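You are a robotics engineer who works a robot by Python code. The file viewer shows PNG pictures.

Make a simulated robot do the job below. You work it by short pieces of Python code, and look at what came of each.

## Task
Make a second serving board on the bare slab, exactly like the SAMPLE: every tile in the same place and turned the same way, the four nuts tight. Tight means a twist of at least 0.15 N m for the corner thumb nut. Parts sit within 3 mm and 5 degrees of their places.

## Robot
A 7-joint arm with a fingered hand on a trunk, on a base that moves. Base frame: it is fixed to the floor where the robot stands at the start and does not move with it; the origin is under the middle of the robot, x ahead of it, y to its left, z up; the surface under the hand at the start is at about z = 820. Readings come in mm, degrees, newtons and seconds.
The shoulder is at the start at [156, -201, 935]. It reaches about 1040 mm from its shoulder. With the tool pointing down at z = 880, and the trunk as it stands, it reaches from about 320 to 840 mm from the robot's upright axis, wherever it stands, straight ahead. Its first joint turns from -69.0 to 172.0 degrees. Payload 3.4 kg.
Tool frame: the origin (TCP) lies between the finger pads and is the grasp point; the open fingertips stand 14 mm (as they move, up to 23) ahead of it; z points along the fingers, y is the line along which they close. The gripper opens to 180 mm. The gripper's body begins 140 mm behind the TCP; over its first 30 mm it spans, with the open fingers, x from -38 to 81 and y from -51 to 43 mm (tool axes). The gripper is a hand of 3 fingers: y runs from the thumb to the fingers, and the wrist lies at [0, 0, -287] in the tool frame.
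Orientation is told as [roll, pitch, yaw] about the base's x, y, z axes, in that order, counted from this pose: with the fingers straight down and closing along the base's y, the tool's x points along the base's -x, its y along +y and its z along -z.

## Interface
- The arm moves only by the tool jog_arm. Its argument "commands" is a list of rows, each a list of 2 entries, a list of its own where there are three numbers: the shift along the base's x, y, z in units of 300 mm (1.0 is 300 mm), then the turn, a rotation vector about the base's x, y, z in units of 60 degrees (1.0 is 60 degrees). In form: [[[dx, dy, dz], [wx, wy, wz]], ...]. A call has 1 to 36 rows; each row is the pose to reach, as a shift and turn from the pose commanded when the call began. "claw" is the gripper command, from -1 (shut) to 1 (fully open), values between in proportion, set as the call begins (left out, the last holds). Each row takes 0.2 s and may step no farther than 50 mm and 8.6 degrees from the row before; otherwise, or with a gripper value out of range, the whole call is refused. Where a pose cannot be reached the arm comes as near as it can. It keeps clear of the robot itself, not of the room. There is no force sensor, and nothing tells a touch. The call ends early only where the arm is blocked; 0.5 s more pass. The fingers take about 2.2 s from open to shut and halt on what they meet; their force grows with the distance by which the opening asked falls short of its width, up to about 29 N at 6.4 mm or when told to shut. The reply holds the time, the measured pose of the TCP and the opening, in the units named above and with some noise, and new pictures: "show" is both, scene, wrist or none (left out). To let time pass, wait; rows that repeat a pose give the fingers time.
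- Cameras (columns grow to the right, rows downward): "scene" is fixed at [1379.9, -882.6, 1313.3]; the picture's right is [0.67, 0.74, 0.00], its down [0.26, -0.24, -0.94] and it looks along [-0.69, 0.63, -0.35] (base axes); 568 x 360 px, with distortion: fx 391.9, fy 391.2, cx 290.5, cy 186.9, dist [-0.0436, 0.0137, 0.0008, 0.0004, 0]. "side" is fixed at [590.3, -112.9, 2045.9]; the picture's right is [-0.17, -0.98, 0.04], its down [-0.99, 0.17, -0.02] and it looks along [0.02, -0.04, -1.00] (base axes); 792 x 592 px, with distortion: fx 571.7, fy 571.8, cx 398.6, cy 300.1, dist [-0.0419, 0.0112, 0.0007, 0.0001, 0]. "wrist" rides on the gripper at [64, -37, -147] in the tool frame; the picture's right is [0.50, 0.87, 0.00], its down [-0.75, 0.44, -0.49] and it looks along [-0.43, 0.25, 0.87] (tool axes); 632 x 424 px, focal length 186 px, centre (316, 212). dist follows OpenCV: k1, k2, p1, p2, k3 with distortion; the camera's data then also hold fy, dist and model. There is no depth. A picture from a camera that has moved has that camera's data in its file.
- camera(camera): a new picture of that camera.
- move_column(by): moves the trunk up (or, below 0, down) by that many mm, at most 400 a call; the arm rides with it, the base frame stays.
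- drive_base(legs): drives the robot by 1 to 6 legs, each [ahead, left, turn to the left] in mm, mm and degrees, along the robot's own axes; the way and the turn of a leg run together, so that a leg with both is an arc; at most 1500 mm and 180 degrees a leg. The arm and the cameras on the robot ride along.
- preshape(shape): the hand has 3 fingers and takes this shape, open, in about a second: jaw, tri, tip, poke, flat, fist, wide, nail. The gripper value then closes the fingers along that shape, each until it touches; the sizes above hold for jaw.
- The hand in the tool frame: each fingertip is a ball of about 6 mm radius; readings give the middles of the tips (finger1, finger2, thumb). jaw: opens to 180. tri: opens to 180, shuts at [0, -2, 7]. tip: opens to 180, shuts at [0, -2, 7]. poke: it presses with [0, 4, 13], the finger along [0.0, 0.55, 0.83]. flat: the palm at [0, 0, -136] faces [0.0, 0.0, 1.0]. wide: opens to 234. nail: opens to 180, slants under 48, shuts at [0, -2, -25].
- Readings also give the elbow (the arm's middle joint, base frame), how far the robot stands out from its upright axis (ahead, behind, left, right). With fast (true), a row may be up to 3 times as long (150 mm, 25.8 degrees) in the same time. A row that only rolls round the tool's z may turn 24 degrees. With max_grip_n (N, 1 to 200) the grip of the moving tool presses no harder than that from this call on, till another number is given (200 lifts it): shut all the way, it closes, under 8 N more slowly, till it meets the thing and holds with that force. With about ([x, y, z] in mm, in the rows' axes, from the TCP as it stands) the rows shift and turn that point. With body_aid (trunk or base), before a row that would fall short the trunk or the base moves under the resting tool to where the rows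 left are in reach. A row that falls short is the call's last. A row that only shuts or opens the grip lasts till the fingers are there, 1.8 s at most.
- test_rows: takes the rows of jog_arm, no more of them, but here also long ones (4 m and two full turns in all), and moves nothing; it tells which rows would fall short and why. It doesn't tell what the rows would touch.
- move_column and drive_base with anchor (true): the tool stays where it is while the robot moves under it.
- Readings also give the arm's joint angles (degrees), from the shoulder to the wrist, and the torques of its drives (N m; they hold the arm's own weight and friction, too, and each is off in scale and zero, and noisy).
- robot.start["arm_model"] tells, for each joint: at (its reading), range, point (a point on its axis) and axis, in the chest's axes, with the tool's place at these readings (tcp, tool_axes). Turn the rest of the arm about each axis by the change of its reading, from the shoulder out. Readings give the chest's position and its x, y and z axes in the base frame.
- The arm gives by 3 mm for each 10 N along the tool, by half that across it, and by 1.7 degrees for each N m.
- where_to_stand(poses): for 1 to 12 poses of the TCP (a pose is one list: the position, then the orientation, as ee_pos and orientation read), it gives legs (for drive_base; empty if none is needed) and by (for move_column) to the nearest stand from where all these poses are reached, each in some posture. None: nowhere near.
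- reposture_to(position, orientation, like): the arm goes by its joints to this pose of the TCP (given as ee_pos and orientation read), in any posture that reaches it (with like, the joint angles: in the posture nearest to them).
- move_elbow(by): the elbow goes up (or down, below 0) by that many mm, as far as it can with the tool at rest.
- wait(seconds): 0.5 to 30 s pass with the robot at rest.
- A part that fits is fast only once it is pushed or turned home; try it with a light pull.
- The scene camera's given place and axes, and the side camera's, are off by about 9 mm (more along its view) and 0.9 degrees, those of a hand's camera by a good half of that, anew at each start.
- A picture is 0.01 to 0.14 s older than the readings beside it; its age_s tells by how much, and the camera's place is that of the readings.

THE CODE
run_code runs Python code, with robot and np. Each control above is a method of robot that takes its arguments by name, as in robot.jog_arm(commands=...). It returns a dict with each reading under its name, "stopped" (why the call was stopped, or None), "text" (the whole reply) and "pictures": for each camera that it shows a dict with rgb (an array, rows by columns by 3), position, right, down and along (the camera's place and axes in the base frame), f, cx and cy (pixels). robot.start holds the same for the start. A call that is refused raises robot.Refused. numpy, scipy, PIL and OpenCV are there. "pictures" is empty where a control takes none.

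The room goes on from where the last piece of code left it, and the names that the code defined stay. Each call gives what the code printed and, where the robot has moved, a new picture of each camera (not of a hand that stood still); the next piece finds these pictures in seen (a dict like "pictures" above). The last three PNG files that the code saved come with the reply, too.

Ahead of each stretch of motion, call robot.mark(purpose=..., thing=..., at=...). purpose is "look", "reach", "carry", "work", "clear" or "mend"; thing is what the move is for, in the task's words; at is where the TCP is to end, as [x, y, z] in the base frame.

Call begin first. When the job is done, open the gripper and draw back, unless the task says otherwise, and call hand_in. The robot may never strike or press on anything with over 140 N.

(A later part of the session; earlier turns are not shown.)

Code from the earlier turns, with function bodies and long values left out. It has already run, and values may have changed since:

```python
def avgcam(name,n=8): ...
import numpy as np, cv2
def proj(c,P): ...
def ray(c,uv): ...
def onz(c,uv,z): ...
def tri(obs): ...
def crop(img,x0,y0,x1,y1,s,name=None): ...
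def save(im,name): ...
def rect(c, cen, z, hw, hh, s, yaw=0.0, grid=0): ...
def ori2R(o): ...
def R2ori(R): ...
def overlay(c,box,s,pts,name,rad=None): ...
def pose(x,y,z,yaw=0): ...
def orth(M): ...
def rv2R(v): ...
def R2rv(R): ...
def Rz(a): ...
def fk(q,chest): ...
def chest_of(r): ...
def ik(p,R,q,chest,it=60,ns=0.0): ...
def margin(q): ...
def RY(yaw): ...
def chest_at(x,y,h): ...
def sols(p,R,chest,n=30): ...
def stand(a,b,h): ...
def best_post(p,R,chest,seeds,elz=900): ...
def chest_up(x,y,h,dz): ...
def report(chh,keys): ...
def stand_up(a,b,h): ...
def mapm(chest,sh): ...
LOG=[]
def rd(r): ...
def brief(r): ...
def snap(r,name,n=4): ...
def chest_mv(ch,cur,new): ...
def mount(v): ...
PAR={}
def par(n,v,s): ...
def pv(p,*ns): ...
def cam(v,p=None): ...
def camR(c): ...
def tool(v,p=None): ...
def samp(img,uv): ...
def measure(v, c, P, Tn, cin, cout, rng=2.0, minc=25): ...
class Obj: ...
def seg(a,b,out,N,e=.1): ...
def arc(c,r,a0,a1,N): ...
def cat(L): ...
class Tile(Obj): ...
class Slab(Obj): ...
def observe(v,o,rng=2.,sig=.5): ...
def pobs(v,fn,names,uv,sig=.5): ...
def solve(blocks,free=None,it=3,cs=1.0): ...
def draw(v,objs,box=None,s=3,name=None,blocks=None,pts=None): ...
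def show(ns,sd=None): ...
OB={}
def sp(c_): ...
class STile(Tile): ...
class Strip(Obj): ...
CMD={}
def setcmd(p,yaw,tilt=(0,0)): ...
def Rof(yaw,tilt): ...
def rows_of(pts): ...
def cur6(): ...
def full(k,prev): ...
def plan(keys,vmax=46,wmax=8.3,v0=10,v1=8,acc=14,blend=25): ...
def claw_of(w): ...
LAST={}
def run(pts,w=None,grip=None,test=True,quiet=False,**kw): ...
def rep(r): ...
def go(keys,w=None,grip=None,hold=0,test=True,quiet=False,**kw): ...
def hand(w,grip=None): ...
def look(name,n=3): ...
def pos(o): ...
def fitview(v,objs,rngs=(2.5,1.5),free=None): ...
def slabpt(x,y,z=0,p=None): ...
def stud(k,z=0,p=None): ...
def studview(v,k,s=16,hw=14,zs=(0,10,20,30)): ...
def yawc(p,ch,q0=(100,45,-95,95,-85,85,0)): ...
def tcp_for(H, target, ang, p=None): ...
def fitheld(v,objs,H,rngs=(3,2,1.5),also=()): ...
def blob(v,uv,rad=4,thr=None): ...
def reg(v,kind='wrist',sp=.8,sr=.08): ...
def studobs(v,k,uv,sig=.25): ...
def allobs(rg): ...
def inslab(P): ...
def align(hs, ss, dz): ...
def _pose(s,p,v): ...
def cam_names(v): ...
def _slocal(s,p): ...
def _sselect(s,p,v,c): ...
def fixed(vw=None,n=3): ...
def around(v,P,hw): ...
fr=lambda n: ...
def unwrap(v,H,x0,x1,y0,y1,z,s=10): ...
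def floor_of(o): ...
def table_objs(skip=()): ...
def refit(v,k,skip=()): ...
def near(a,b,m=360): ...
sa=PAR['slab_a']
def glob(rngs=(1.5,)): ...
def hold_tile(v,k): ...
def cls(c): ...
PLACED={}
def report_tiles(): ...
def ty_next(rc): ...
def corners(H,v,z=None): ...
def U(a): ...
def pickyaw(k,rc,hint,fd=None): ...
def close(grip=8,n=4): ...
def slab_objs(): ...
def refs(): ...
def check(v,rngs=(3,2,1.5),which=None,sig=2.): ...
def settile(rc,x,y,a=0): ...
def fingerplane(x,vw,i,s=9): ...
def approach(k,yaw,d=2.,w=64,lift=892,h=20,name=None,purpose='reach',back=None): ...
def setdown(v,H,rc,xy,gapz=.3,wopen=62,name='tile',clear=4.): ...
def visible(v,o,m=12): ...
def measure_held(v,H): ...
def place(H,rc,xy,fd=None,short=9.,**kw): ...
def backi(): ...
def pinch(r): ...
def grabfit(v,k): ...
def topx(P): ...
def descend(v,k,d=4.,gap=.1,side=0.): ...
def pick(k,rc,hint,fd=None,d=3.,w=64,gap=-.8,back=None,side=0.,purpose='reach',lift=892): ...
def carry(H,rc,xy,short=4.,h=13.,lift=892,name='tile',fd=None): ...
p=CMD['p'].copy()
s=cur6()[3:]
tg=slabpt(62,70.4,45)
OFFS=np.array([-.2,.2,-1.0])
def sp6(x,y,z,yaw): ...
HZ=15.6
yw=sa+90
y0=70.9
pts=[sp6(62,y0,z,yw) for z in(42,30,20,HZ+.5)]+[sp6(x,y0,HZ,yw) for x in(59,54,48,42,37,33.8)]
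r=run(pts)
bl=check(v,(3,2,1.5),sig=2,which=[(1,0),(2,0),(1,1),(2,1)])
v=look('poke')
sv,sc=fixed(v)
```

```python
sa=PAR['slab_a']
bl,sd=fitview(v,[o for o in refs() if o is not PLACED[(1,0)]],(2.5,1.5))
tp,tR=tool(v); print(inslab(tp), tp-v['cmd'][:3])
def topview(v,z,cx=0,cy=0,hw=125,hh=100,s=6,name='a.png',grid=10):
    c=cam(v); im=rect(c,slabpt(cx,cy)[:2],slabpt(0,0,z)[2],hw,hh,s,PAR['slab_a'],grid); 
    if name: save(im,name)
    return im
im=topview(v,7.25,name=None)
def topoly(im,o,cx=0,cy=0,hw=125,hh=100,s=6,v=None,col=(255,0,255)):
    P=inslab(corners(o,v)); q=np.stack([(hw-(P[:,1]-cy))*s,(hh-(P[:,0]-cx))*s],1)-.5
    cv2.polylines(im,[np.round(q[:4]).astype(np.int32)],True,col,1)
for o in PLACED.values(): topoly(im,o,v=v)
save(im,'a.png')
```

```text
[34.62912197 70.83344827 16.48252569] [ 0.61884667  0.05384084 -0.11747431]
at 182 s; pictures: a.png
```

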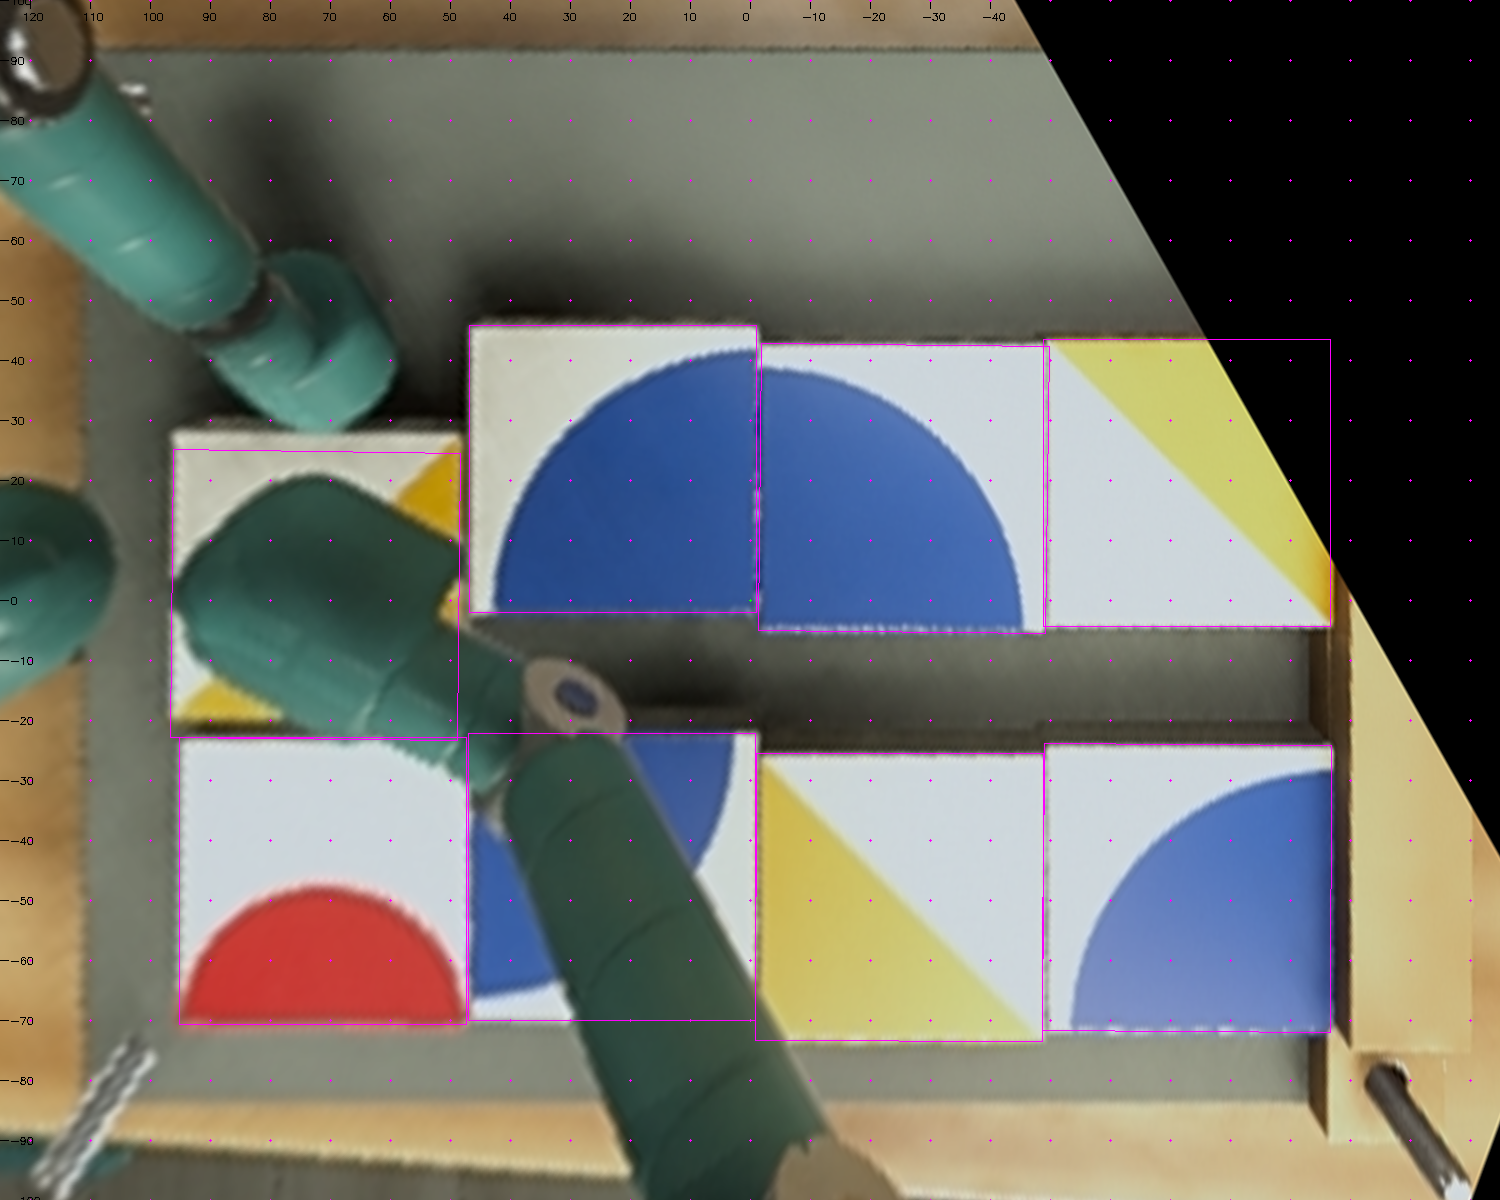

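```python
settile((1,0),4.1,72.5)
yw=CMD['yaw']
def pk(x,y,z=16.4,yaw=None):   # command for a camera-frame TCP at slab (x,y,z), using the offset seen in this posture
    return np.r_[slabpt(x,y,z)-POFF,yw if yaw is None else yaw,0,0]
POFF=np.array([.5,.05,-.2])
robot.mark(purpose='work',thing='middle row of tiles',at=[float(a) for a in pk(30.2,23)[:3]])
run([pk(32,71),pk(30.2,71),pk(30.2,71)],quiet=True)
run(plan([pk(58,68),pk(58,25),pk(53.5,23)],v0=8,acc=10,v1=6,vmax=25,blend=10)+[pk(x,23) for x in (47,40,34.5,31.4,30.2,30.2)])
v=look('poke')
settile((1,0),-.3,72.5);settile((1,1),-.3,22.9);settile((2,0),-48.2,71.2);settile((2,1),-48.2,23)
bl,sd=fitview(v,[o for o in refs() if o not in [PLACED[k] for k in((1,0),(1,1),(2,0),(2,1))]],(2.5,1.5))
tp,tR=tool(v); print(inslab(tp), tp-v['cmd'][:3])
im=topview(v,7.25,name=None)
for o in PLACED.values(): topoly(im,o,v=v)
save(im,'a.png')
```

```text
t 185.4 cmd [ 494.5 -264.6  849.8   84.5    0.     0. ] err [ 0.1  0.4 -1. ] [0.21 0.08 0.01] w 0.0 q [ 93  78 -90  99 -91  88  17] tau [19.25, 1.46, 8.44, 2.52, 0.83, 0.23, -0.23]
[30.37061742 23.337286   15.3720263 ] [ 0.70233328  0.36927009 -1.2279737 ]
at 186 s; pictures: scene, wrist, side, a.png
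```

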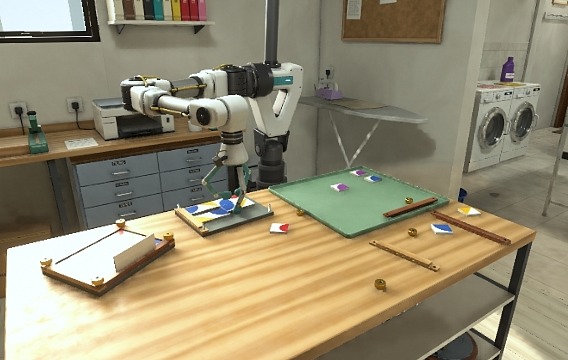

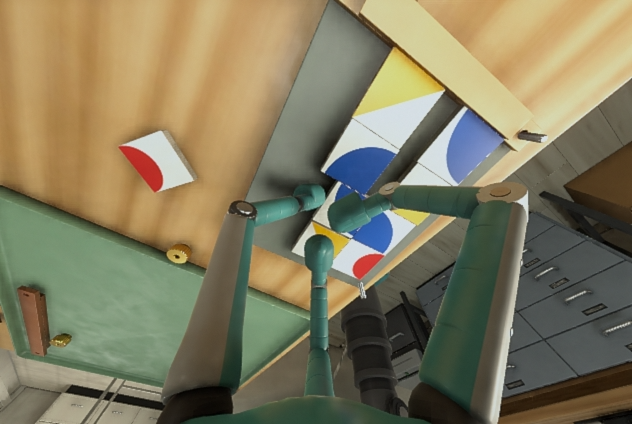

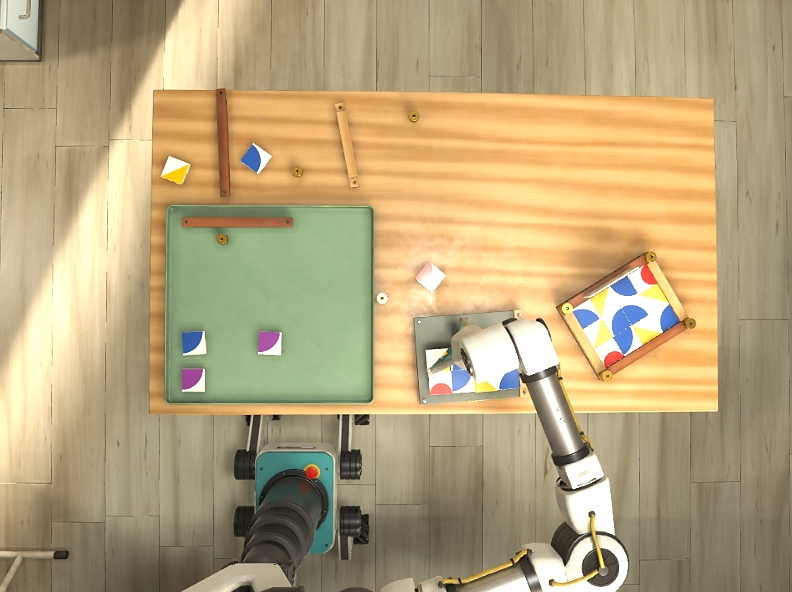

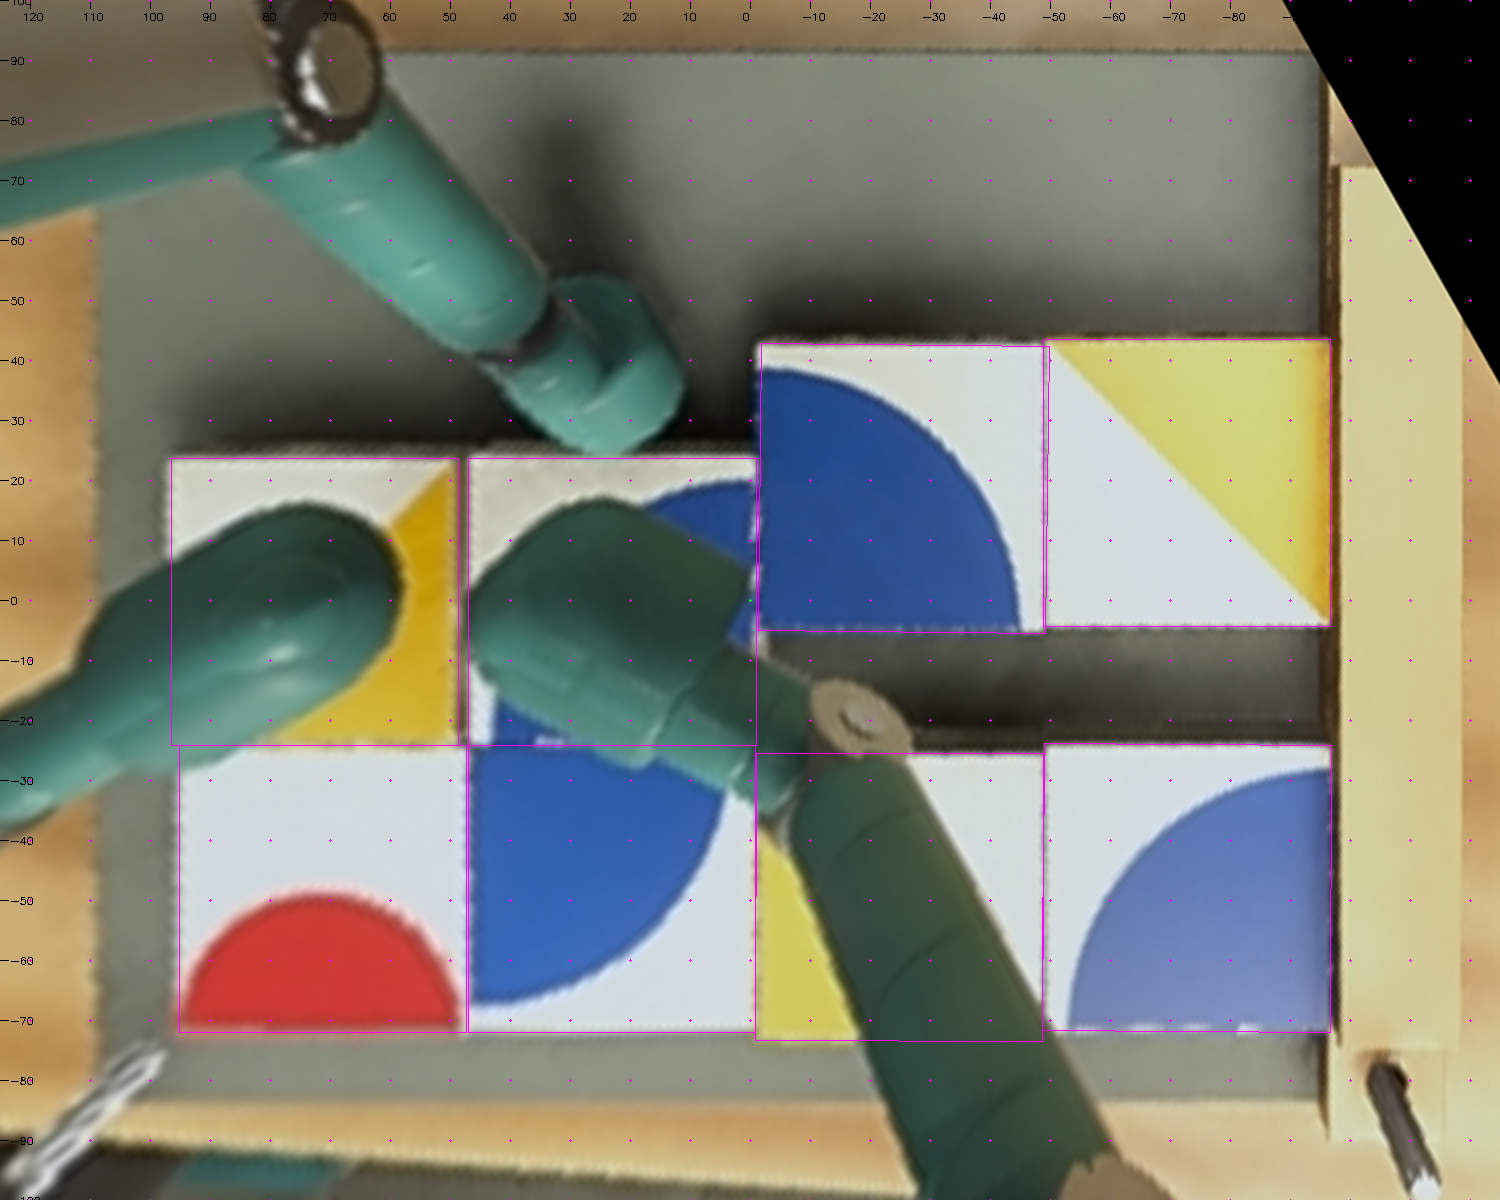

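```python
POFF=np.array([.6,.3,-.7])
robot.mark(purpose='work',thing='middle row of tiles',at=[float(a) for a in pk(30.2,-72.9)[:3]])
pts=plan([pk(55,20),pk(55,-23),pk(50.5,-25.2)],v0=8,acc=10,v1=6,vmax=25,blend=10)+[pk(x,-25.2) for x in (45,39,34,31.4,30.2,30.2)]
run(pts)
pts=plan([pk(56,-28),pk(56,-71),pk(51.5,-72.9)],v0=8,acc=10,v1=6,vmax=25,blend=10)+[pk(x,-72.9) for x in (46,39.5,34,31.4,30.2,30.2)]
run(pts)
v=look('poke')
settile((1,2),-.1,-25.1);settile((1,3),-.1,-72.9);settile((1,0),0,72.6);settile((1,1),0,22.9);settile((2,0),-47.9,71.3);settile((2,1),-48,23)
bl,sd=fitview(v,[o for o in refs() if o not in [PLACED[k] for k in((1,2),(1,3))]],(2.5,1.5))
tp,tR=tool(v); print(inslab(tp), tp-v['cmd'][:3])
im=topview(v,7.25,name=None)
for o in PLACED.values(): topoly(im,o,v=v)
save(im,'a.png')
```

```text
t 187.9 cmd [ 489.7 -312.9  850.3   84.5    0.     0. ] err [-0.   0.6 -1.3] [0.21 0.08 0.01] w 0.0 q [ 92  80 -89  94 -91  88   9] tau [18.8, 1.63, 8.65, 2.15, 0.89, 0.14, -0.18]
t 190.4 cmd [ 485.1 -360.3  850.3   84.5    0.     0. ] err [-0.3  1.   0.5] [0.21 0.08 0.01] w 0.0 q [ 96  81 -92  88 -90  88   2] tau [17.79, 0.75, 8.37, 2.08, 0.86, 0.22, -0.21]
[ 29.87821546 -72.06443024  16.58079039] [ 0.36025253  1.16269535 -0.51920961]
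at 190 s; pictures: scene, wrist, side, a.png
```

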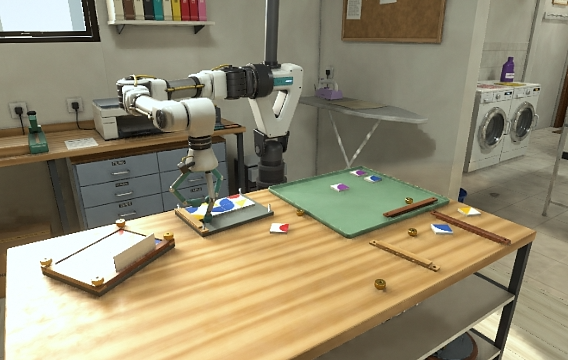

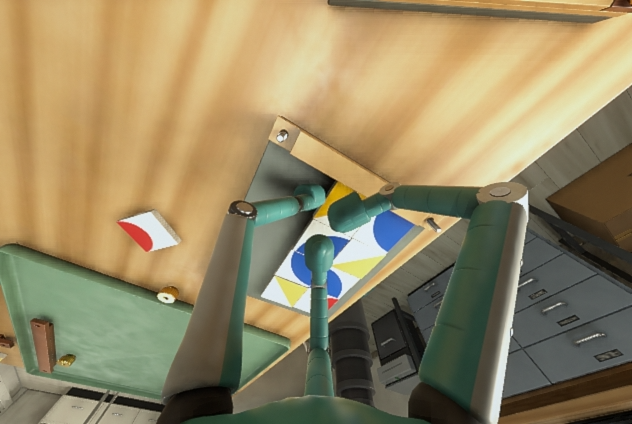

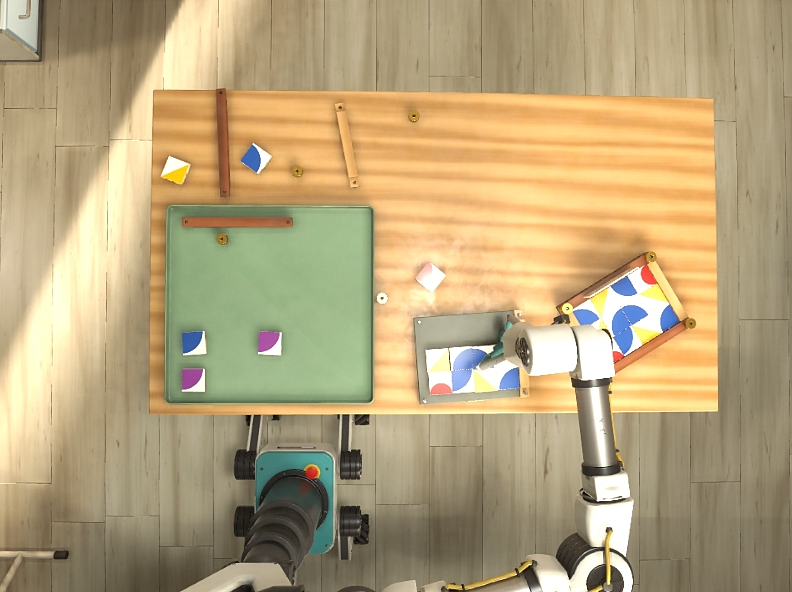

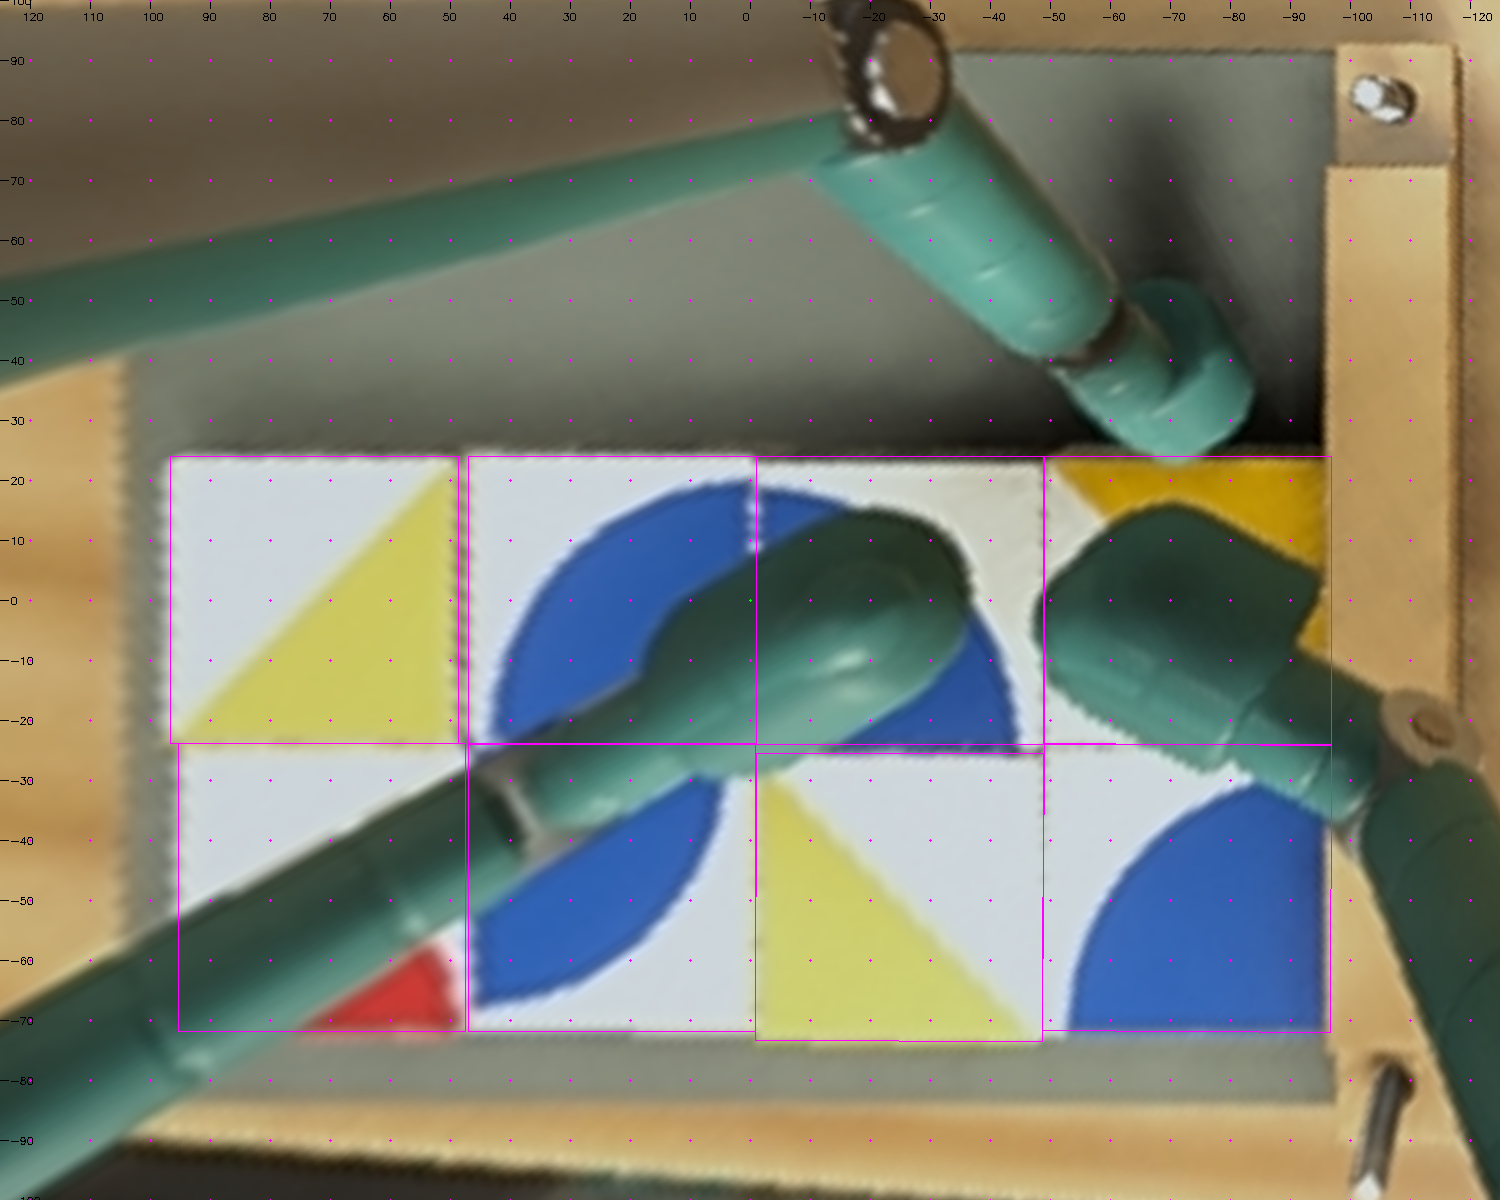

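```python
settile((1,2),-1.2,-25.0);settile((1,3),-.3,-72.9)
FD=210.
print(pickyaw('R2',(0,3),191))
p=CMD['p'].copy()
robot.mark(purpose='clear',thing='middle row of tiles',at=[float(p[0]+25),float(p[1]+15),892.])
run(plan([[p[0]+5,p[1],p[2]+6],[p[0]+25,p[1]+15,892,yw+8]],v0=8,acc=12,v1=12,blend=10))
c=pos(OB['R2']); robot.mark(purpose='reach',thing='red tile',at=[float(c[0]),float(c[1]),834.])
r=robot.preshape(shape='jaw'); LAST['r']=r; print(r['text'])
H=pick('R2',(0,3),191)
```

```text
190.86861931079483
t 191.7 cmd [ 510.1 -345.3  892.    92.5    0.     0. ] err [-0.3 -0.2 -0.6] [ 0.3   0.01 -0.19] w 0.0 q [ 98  78 -89  86 -90  93  -4] tau [20.14, -1.02, 8.8, 1.05, 0.71, 0.13, -0.24]
t: 192.6
ee_pos: [511.0, -345.7, 892.8]
orientation: [0.0, -0.3, 92.4]
width: 178.4
shape: jaw
fingertips: [[81.7, 46.6, 7.9], [-82.6, 47.6, 6.9], [0.2, -94.5, 8.3]]
joint angles: [98.2, 77.6, -89.1, 86.1, -89.9, 93.1, -3.9]
joint torques: [20.33, -1.16, 8.27, 1.91, 0.77, 0.07, -0.22]
elbow: [154.0, -361.3, 1164.1]
trunk travel left (down, up): [-269.0, 273.0]
robot x, y, heading: [90.8, 223.5, -10.4]
stands out: [615.0, 267.0, 258.0, 640.0]
chest position: [123.9, 214.0, 1160.9]
chest axes: [[0.9788, -0.1748, -0.1067], [0.1765, 0.9843, 0.0063], [0.104, -0.025, 0.9943]]
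t 196.4 cmd [ 644.3 -230.1  854.4  190.9    0.     0. ] err [-0.3 -0.3  0.2] [0.16 0.23 0.03] w 64.1 q [ 94  55 -90  74 -91  89 -92] tau [29.78, 0.22, 7.89, 1.94, 0.73, -0.04, -0.19]
tool-cmd [-0.56 -0.17  0.03] yaw 0.06 moved [-0.45  0.66 -0.38] sd z 0.40 n 37
t 197.7 cmd [ 643.9 -229.4  833.6  190.4    0.     0. ] err [-0.5 -1.1  0. ] [-0.18 -0.13  0.05] w 64.1 q [ 93  55 -90  74 -92  87 -91] tau [28.28, 0.27, 8.05, 1.24, 0.67, -0.27, -0.19]
height 14.07
t 198.6 cmd [ 643.9 -229.4  833.6  190.4    0.     0. ] err [ 1.2 -0.2  0.3] [-0.16 -0.23  0.05] w 51.4 q [ 92  55 -90  74 -92  86 -91] tau [27.55, 1.88, 7.19, 2.05, 0.55, 0.32, -0.21]
[[28.3, 16.8, 7.0], [-23.5, 13.9, 5.6], [-0.4, -31.8, 6.6]] [56.4 27.3]
grip height 13.44
R2h_tx=-1.64  R2h_ty=-0.38  R2h_tz=-13.38  R2h_rx=-0.16  R2h_ry=-0.87  R2h_rz=-150.75
at 199 s; pictures: scene, wrist, side, g.png
```

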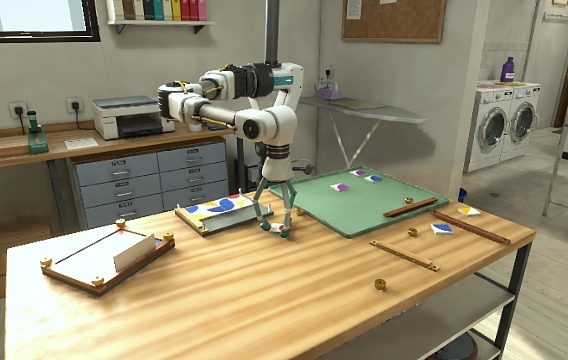

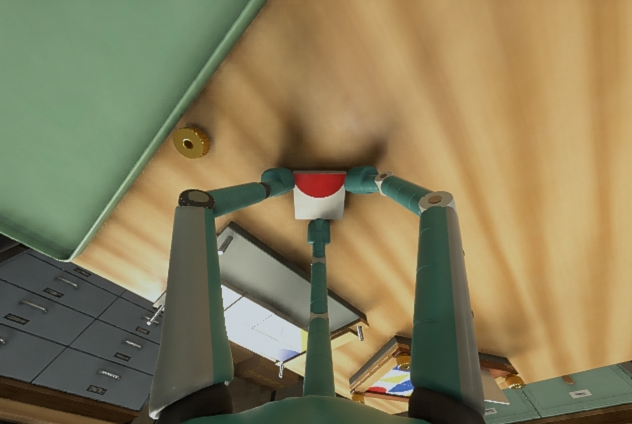

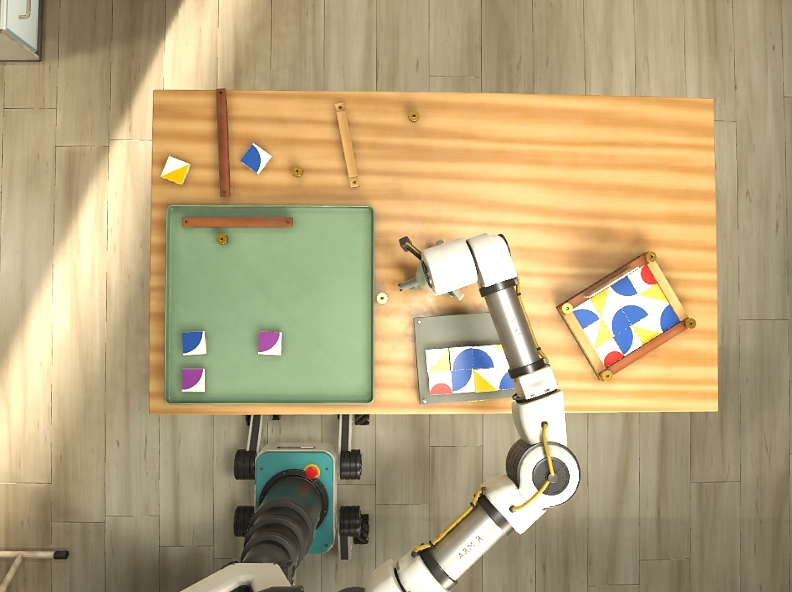

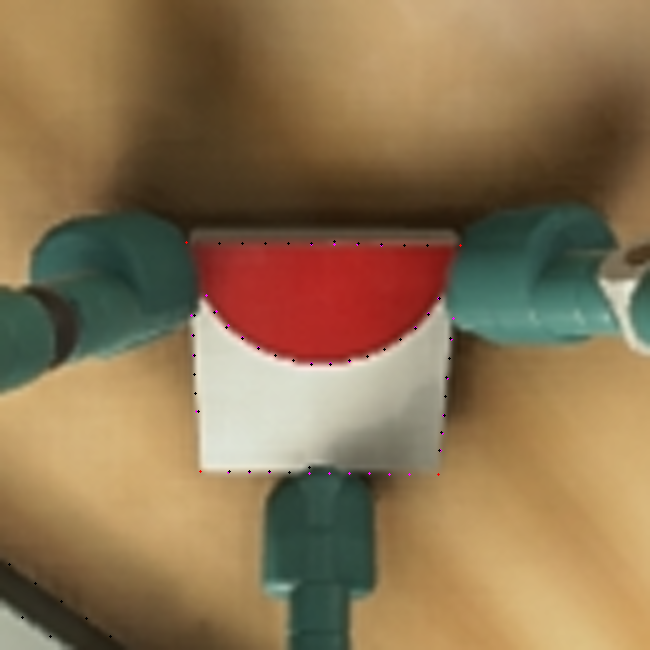

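```python
OFFS=np.array([0.,.4,-.8])
v=place(H,(0,3),(69.,-72.6))
im=topview(v,7.25,name=None)
for o in PLACED.values(): topoly(im,o,v=v)
save(im,'p.png')
```

```text
after lift [56.3 25.7]
t 204.6 cmd [ 525.9 -353.4  860.3   55.2    0.     0. ] err [-0.3  1.4  1.3] [ 0.14  0.03 -0.02] w 52.0 q [ 94  75 -89  82 -91  89  32] tau [20.54, 1.59, 8.41, 1.67, 0.73, -0.06, -0.22]
[[28.5, 16.3, 7.4], [-22.6, 13.1, 5.4], [0.6, -32.2, 6.8]]
R2h_tx=-1.92  R2h_ty=-1.13  R2h_tz=-13.31  R2h_rx=-0.31  R2h_ry=-1.01  R2h_rz=-149.44
tool-cmd [ 0.05  1.26 -0.27] read [-0.37  0.83  1.15]
in slab [ 69.47 -63.29  13.59] ang -88.72
shift [-0.44 -8.66  0.  ] dz -11.81 turn -1.28
t 206.2 cmd [ 524.6 -361.9  848.5   53.9    0.     0. ] err [-1.   0.3 -0.5] [ 0.1  -0.2  -0.24] w 51.9 q [ 92  76 -89  81 -91  88  32] tau [20.9, 1.06, 8.79, 1.26, 0.71, 0.0, -0.28]
t 207.4 cmd [ 524.6 -361.9  848.5   53.9    0.     0. ] err [-0.8  0.3 -0.4] [ 0.02 -0.14 -0.04] w 60.6 q [ 92  76 -89  81 -91  88  32] tau [20.44, 1.93, 8.06, 1.35, 0.79, 0.07, -0.22]
[[32.0, 17.7, 6.9], [-30.5, 18.8, 7.1], [-0.6, -36.4, 7.5]]
tool-cmd [-0.09  0.44 -0.73] height 14.64
(2, 3) [-48.06 -72.94] -0.36 | (2, 2) [-49.69 -24.79] -0.17 | (2, 1) [-48.26  22.93] 0.06 | (2, 0) [-48.26  71.44] -0.02 | (1, 3) [ -0.49 -72.71] 0.01 | (1, 2) [ -1.41 -25.29] -0.17 | (1, 1) [ 0.64 22.76] -0.04 | (1, 0) [-0.17 73.25] -0.05 | (0, 3) [ 68.88 -72.56] 0.28 |
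at 207 s; pictures: scene, wrist, side, h.png, p.png
```

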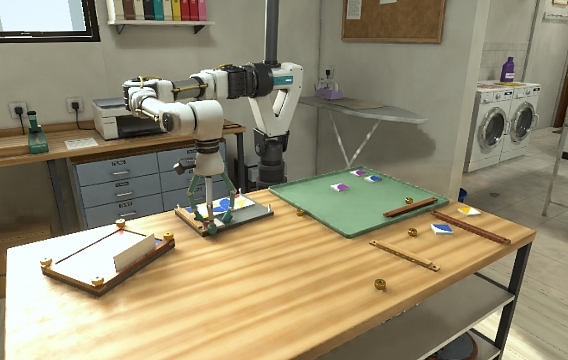

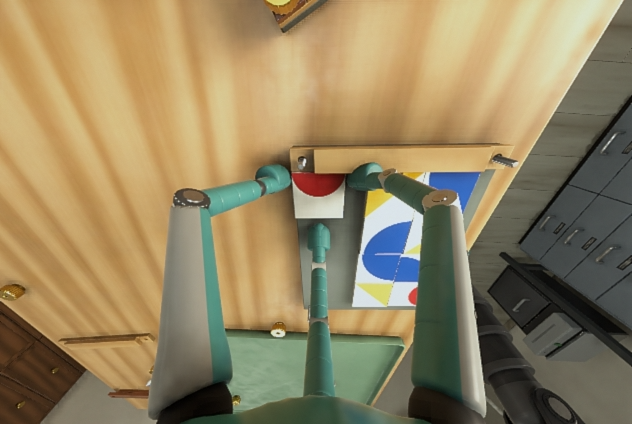

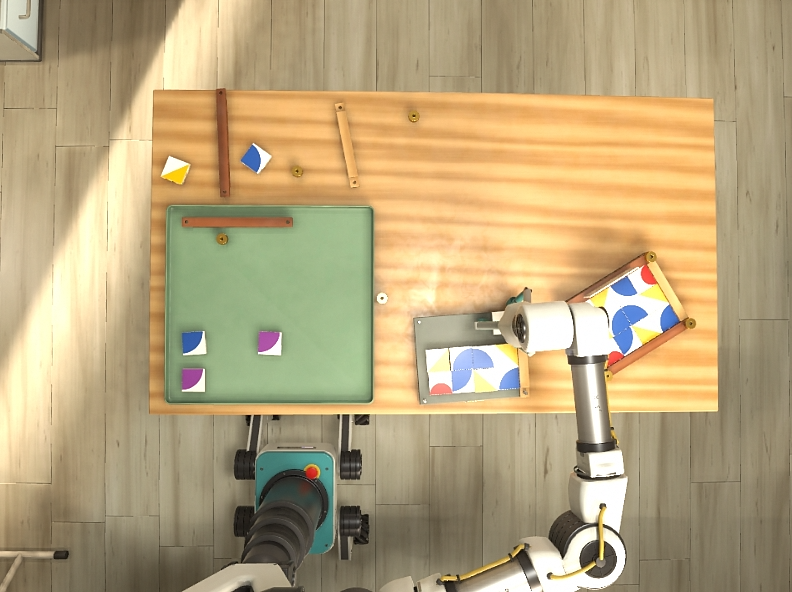

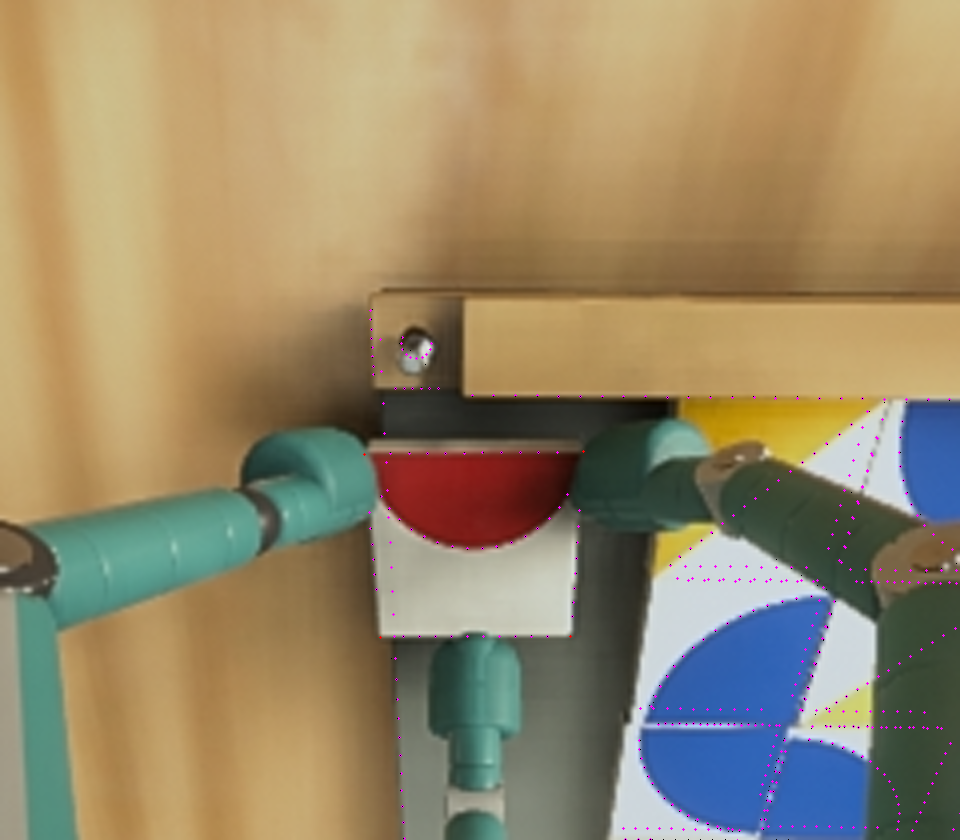

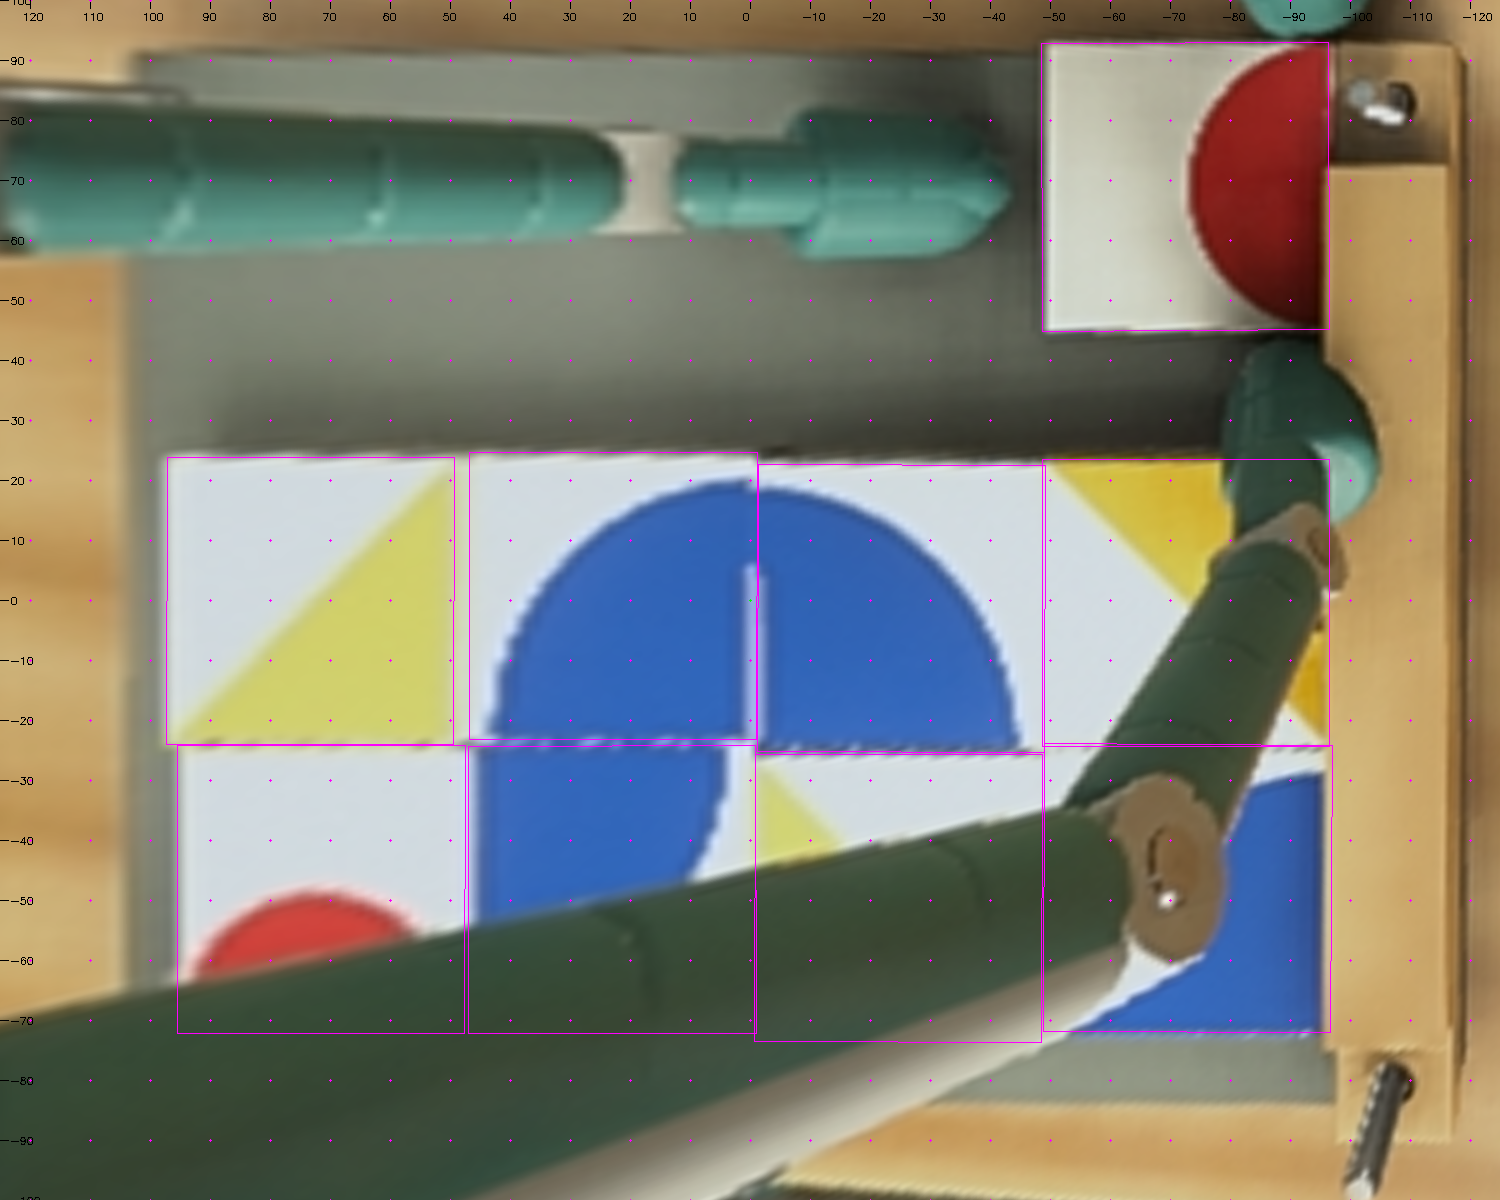

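```python
for k in OB: print(k,pos(OB[k]).round(1),round(PAR[OB[k].n+'_a'],1))
print(pickyaw('B3',(0,2),144))
d=(pos(OB['P2'])-pos(OB['B3']))@Rz(PAR[OB['B3'].n+'_a']); print(d)
sv,sc=fixed()
im=rect(cam(sv),pos(OB['B3'])[:2],831,110,110,4,PAR[OB['B3'].n+'_a'],10); save(im,'a.png')
ch=chest_of(LAST['r']); print(yawc(pos(OB['B3'])+[0,0,15],ch))
```

```text
Y1 [962.6 270.3 820. ] -211.1
B1 [958.8  97.2 820. ] 43.8
B3 [592.1 288.6 823.9] -5.8
P1 [564.9 130.8 823.9] -12.4
P2 [515.6 301.6 823.9] -9.5
slab [ 462.7 -284.6  820. ] -5.5
L1 [ 956.2 -100.4  820. ] -178.8
D2 [829.2 156.4 823.9] 80.2
D1 [1004.2  160.3  820. ] 173.2
Lr [ 452.8 -391.1  833.2] 174.5
144.20826410481408
[-77.46091824   5.2267161    0.        ]
156.9257404640993
at 207 s; pictures: a.png
```

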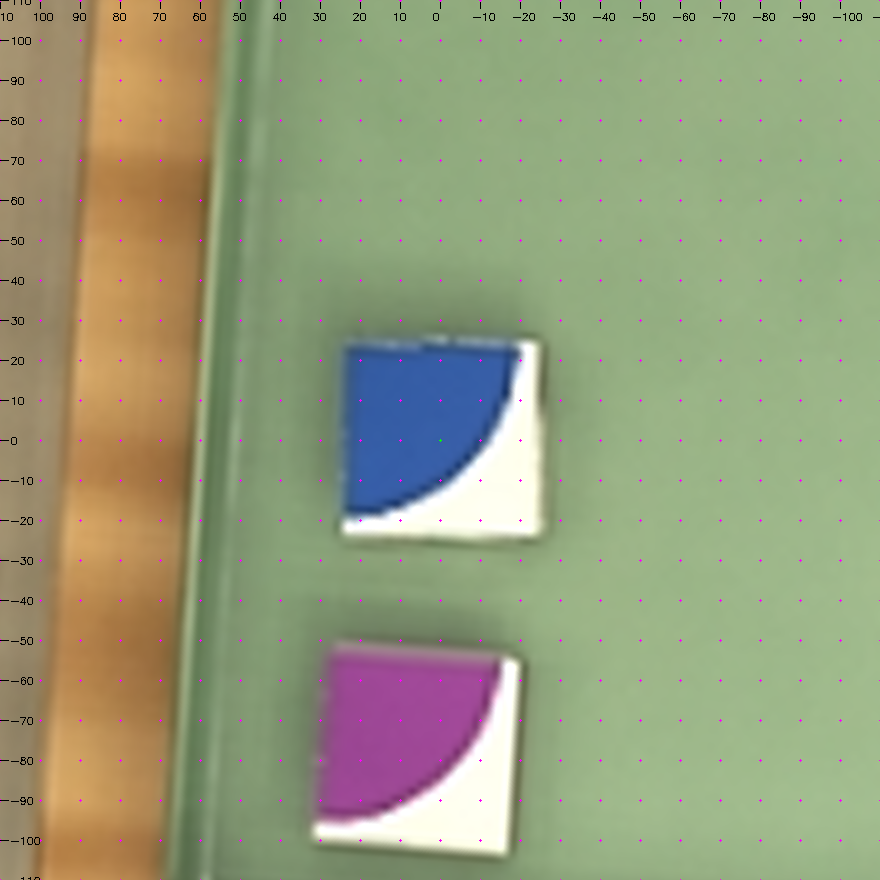

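```python
H=pick('B3',(0,2),144,w=63)
```

```text
t 211.9 cmd [589.1 288.9 858.3 144.2   0.    0. ] err [ 0.4  0.5 -0.8] [ 0.12  0.16 -0.21] w 62.9 q [ 95   6 -91  84 -90  89  14] tau [32.04, 0.67, 8.24, 1.98, 0.69, -0.04, -0.12]
tool-cmd [ 0.56 -0.58 -0.52] yaw -0.25 moved [-0.16 -0.43  0.05] sd z 0.26 n 45
t 213.3 cmd [588.8 288.6 837.7 144.4   0.    0. ] err [ 0.6 -0.1  2.5] [ 0.22 -0.03  0.07] w 63.3 q [ 94   6 -92  84 -92  87  14] tau [31.9, -0.44, 7.66, 1.55, 0.72, 0.08, -0.18]
height 14.39
t 215.0 cmd [588.8 288.6 837.7 144.4   0.    0. ] err [ 0.5 -0.1  2.2] [0.14 0.02 0.07] w 51.4 q [ 94   6 -92  84 -92  87  14] tau [31.03, 0.68, 7.73, 1.85, 0.78, -0.02, -0.21]
[[27.7, 17.1, 7.2], [-22.2, 14.3, 6.4], [-0.9, -30.7, 7.3]] [55.7 26.4]
grip height 13.87
B3h_tx=-1.71  B3h_ty=-0.30  B3h_tz=-13.62  B3h_rx=0.60  B3h_ry=-0.75  B3h_rz=-151.92
at 215 s; pictures: scene, wrist, side, g.png
```

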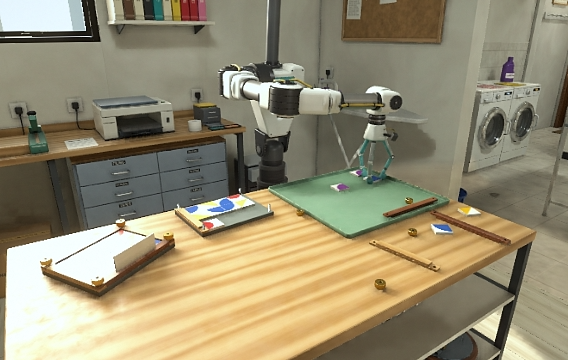

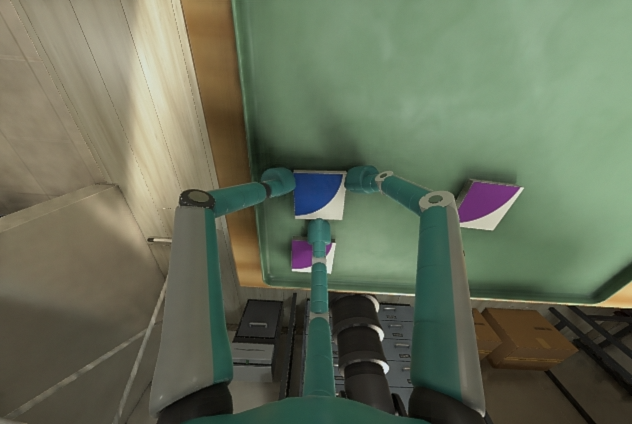

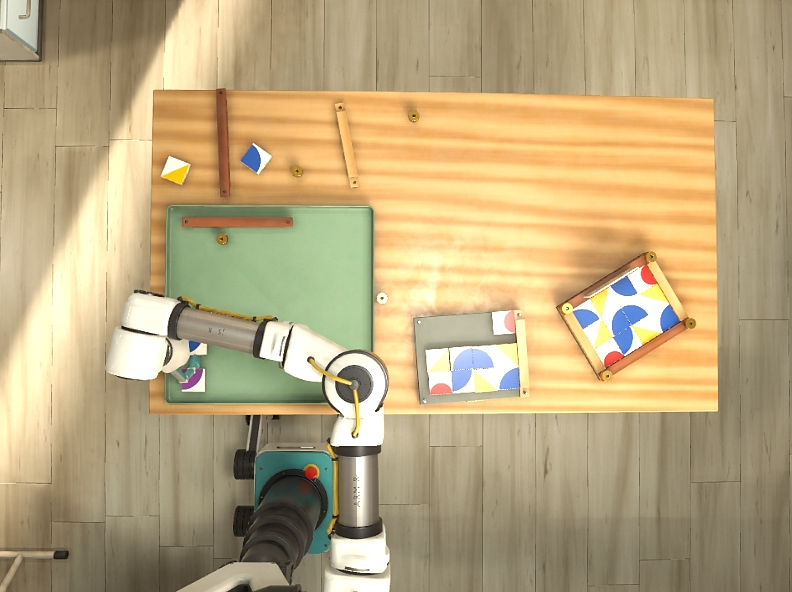

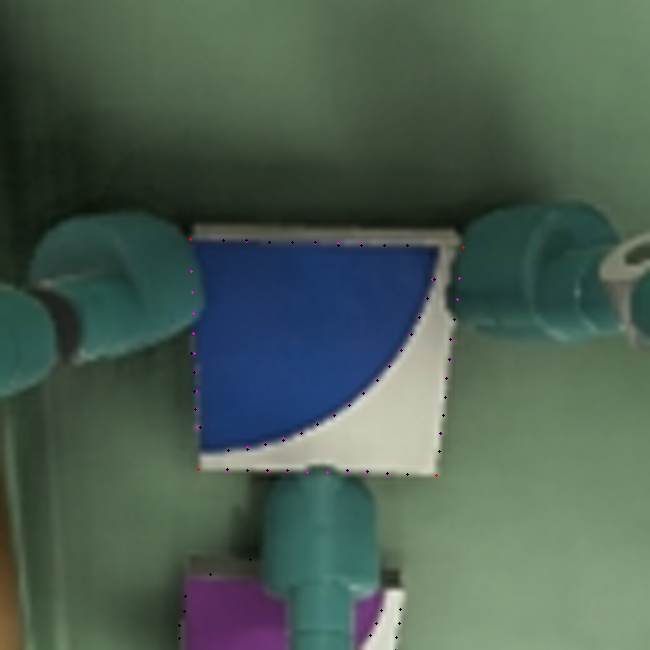

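```python
v=place(H,(0,2),(69.,-24.9))
im=topview(v,7.25,name=None)
for o in PLACED.values(): topoly(im,o,v=v)
save(im,'p.png')
```

```text
after lift [55.7 25.8]
t 221.2 cmd [ 530.5 -305.9  860.6   56.4    0.     0. ] err [1.3 0.7 0.1] [-0.28 -0.06 -0.09] w 50.7 q [ 92  74 -88  88 -91  89  38] tau [22.67, 0.89, 8.83, 1.64, 0.8, 0.13, -0.16]
[[27.8, 16.1, 7.3], [-22.8, 13.2, 5.9], [-0.9, -30.7, 7.3]]
B3h_tx=-2.12  B3h_ty=-0.69  B3h_tz=-14.01  B3h_rx=0.30  B3h_ry=-1.04  B3h_rz=-150.83
tool-cmd [ 0.79  0.72 -0.71] read [ 1.6 -0.1  0.7]
in slab [ 69.94 -16.08  12.71] ang -88.96
shift [-0.33 -8.53  0.  ] dz -11.95 turn -1.04
t 223.0 cmd [ 529.4 -314.3  848.6   55.4    0.     0. ] err [-0.4  1.1  0.4] [-0.06 -0.08 -0.05] w 51.0 q [ 91  74 -88  87 -92  88  38] tau [22.19, 1.83, 8.58, 1.5, 0.81, 0.15, -0.25]
t 224.2 cmd [ 529.4 -314.3  848.6   55.4    0.     0. ] err [-0.3  0.9  0.8] [ 0.03 -0.14 -0.05] w 62.0 q [ 91  74 -88  87 -92  88  38] tau [21.36, 1.39, 8.52, 1.82, 0.82, 0.09, -0.22]
[[33.4, 19.1, 7.7], [-30.4, 18.1, 7.6], [-0.3, -36.4, 6.9]]
tool-cmd [-0.35  0.97 -0.37] height 15.10
(2, 3) [-48.05 -73.11] -0.45 | (2, 2) [-49.78 -24.85] -0.16 | (2, 1) [-48.58  22.86] 0.00 | (2, 0) [-48.36  71.47] -0.13 | (1, 3) [ -0.95 -73.17] -0.01 | (1, 2) [ -1.38 -25.41] -0.30 | (1, 1) [ 0.8 23. ] -0.24 | (1, 0) [-0.36 73.39] -0.10 | (0, 3) [ 68.89 -72.56] 0.42 | (0, 2) [ 68.31 -24.72] 0.29 |
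at 224 s; pictures: scene, wrist, side, h.png, p.png
```

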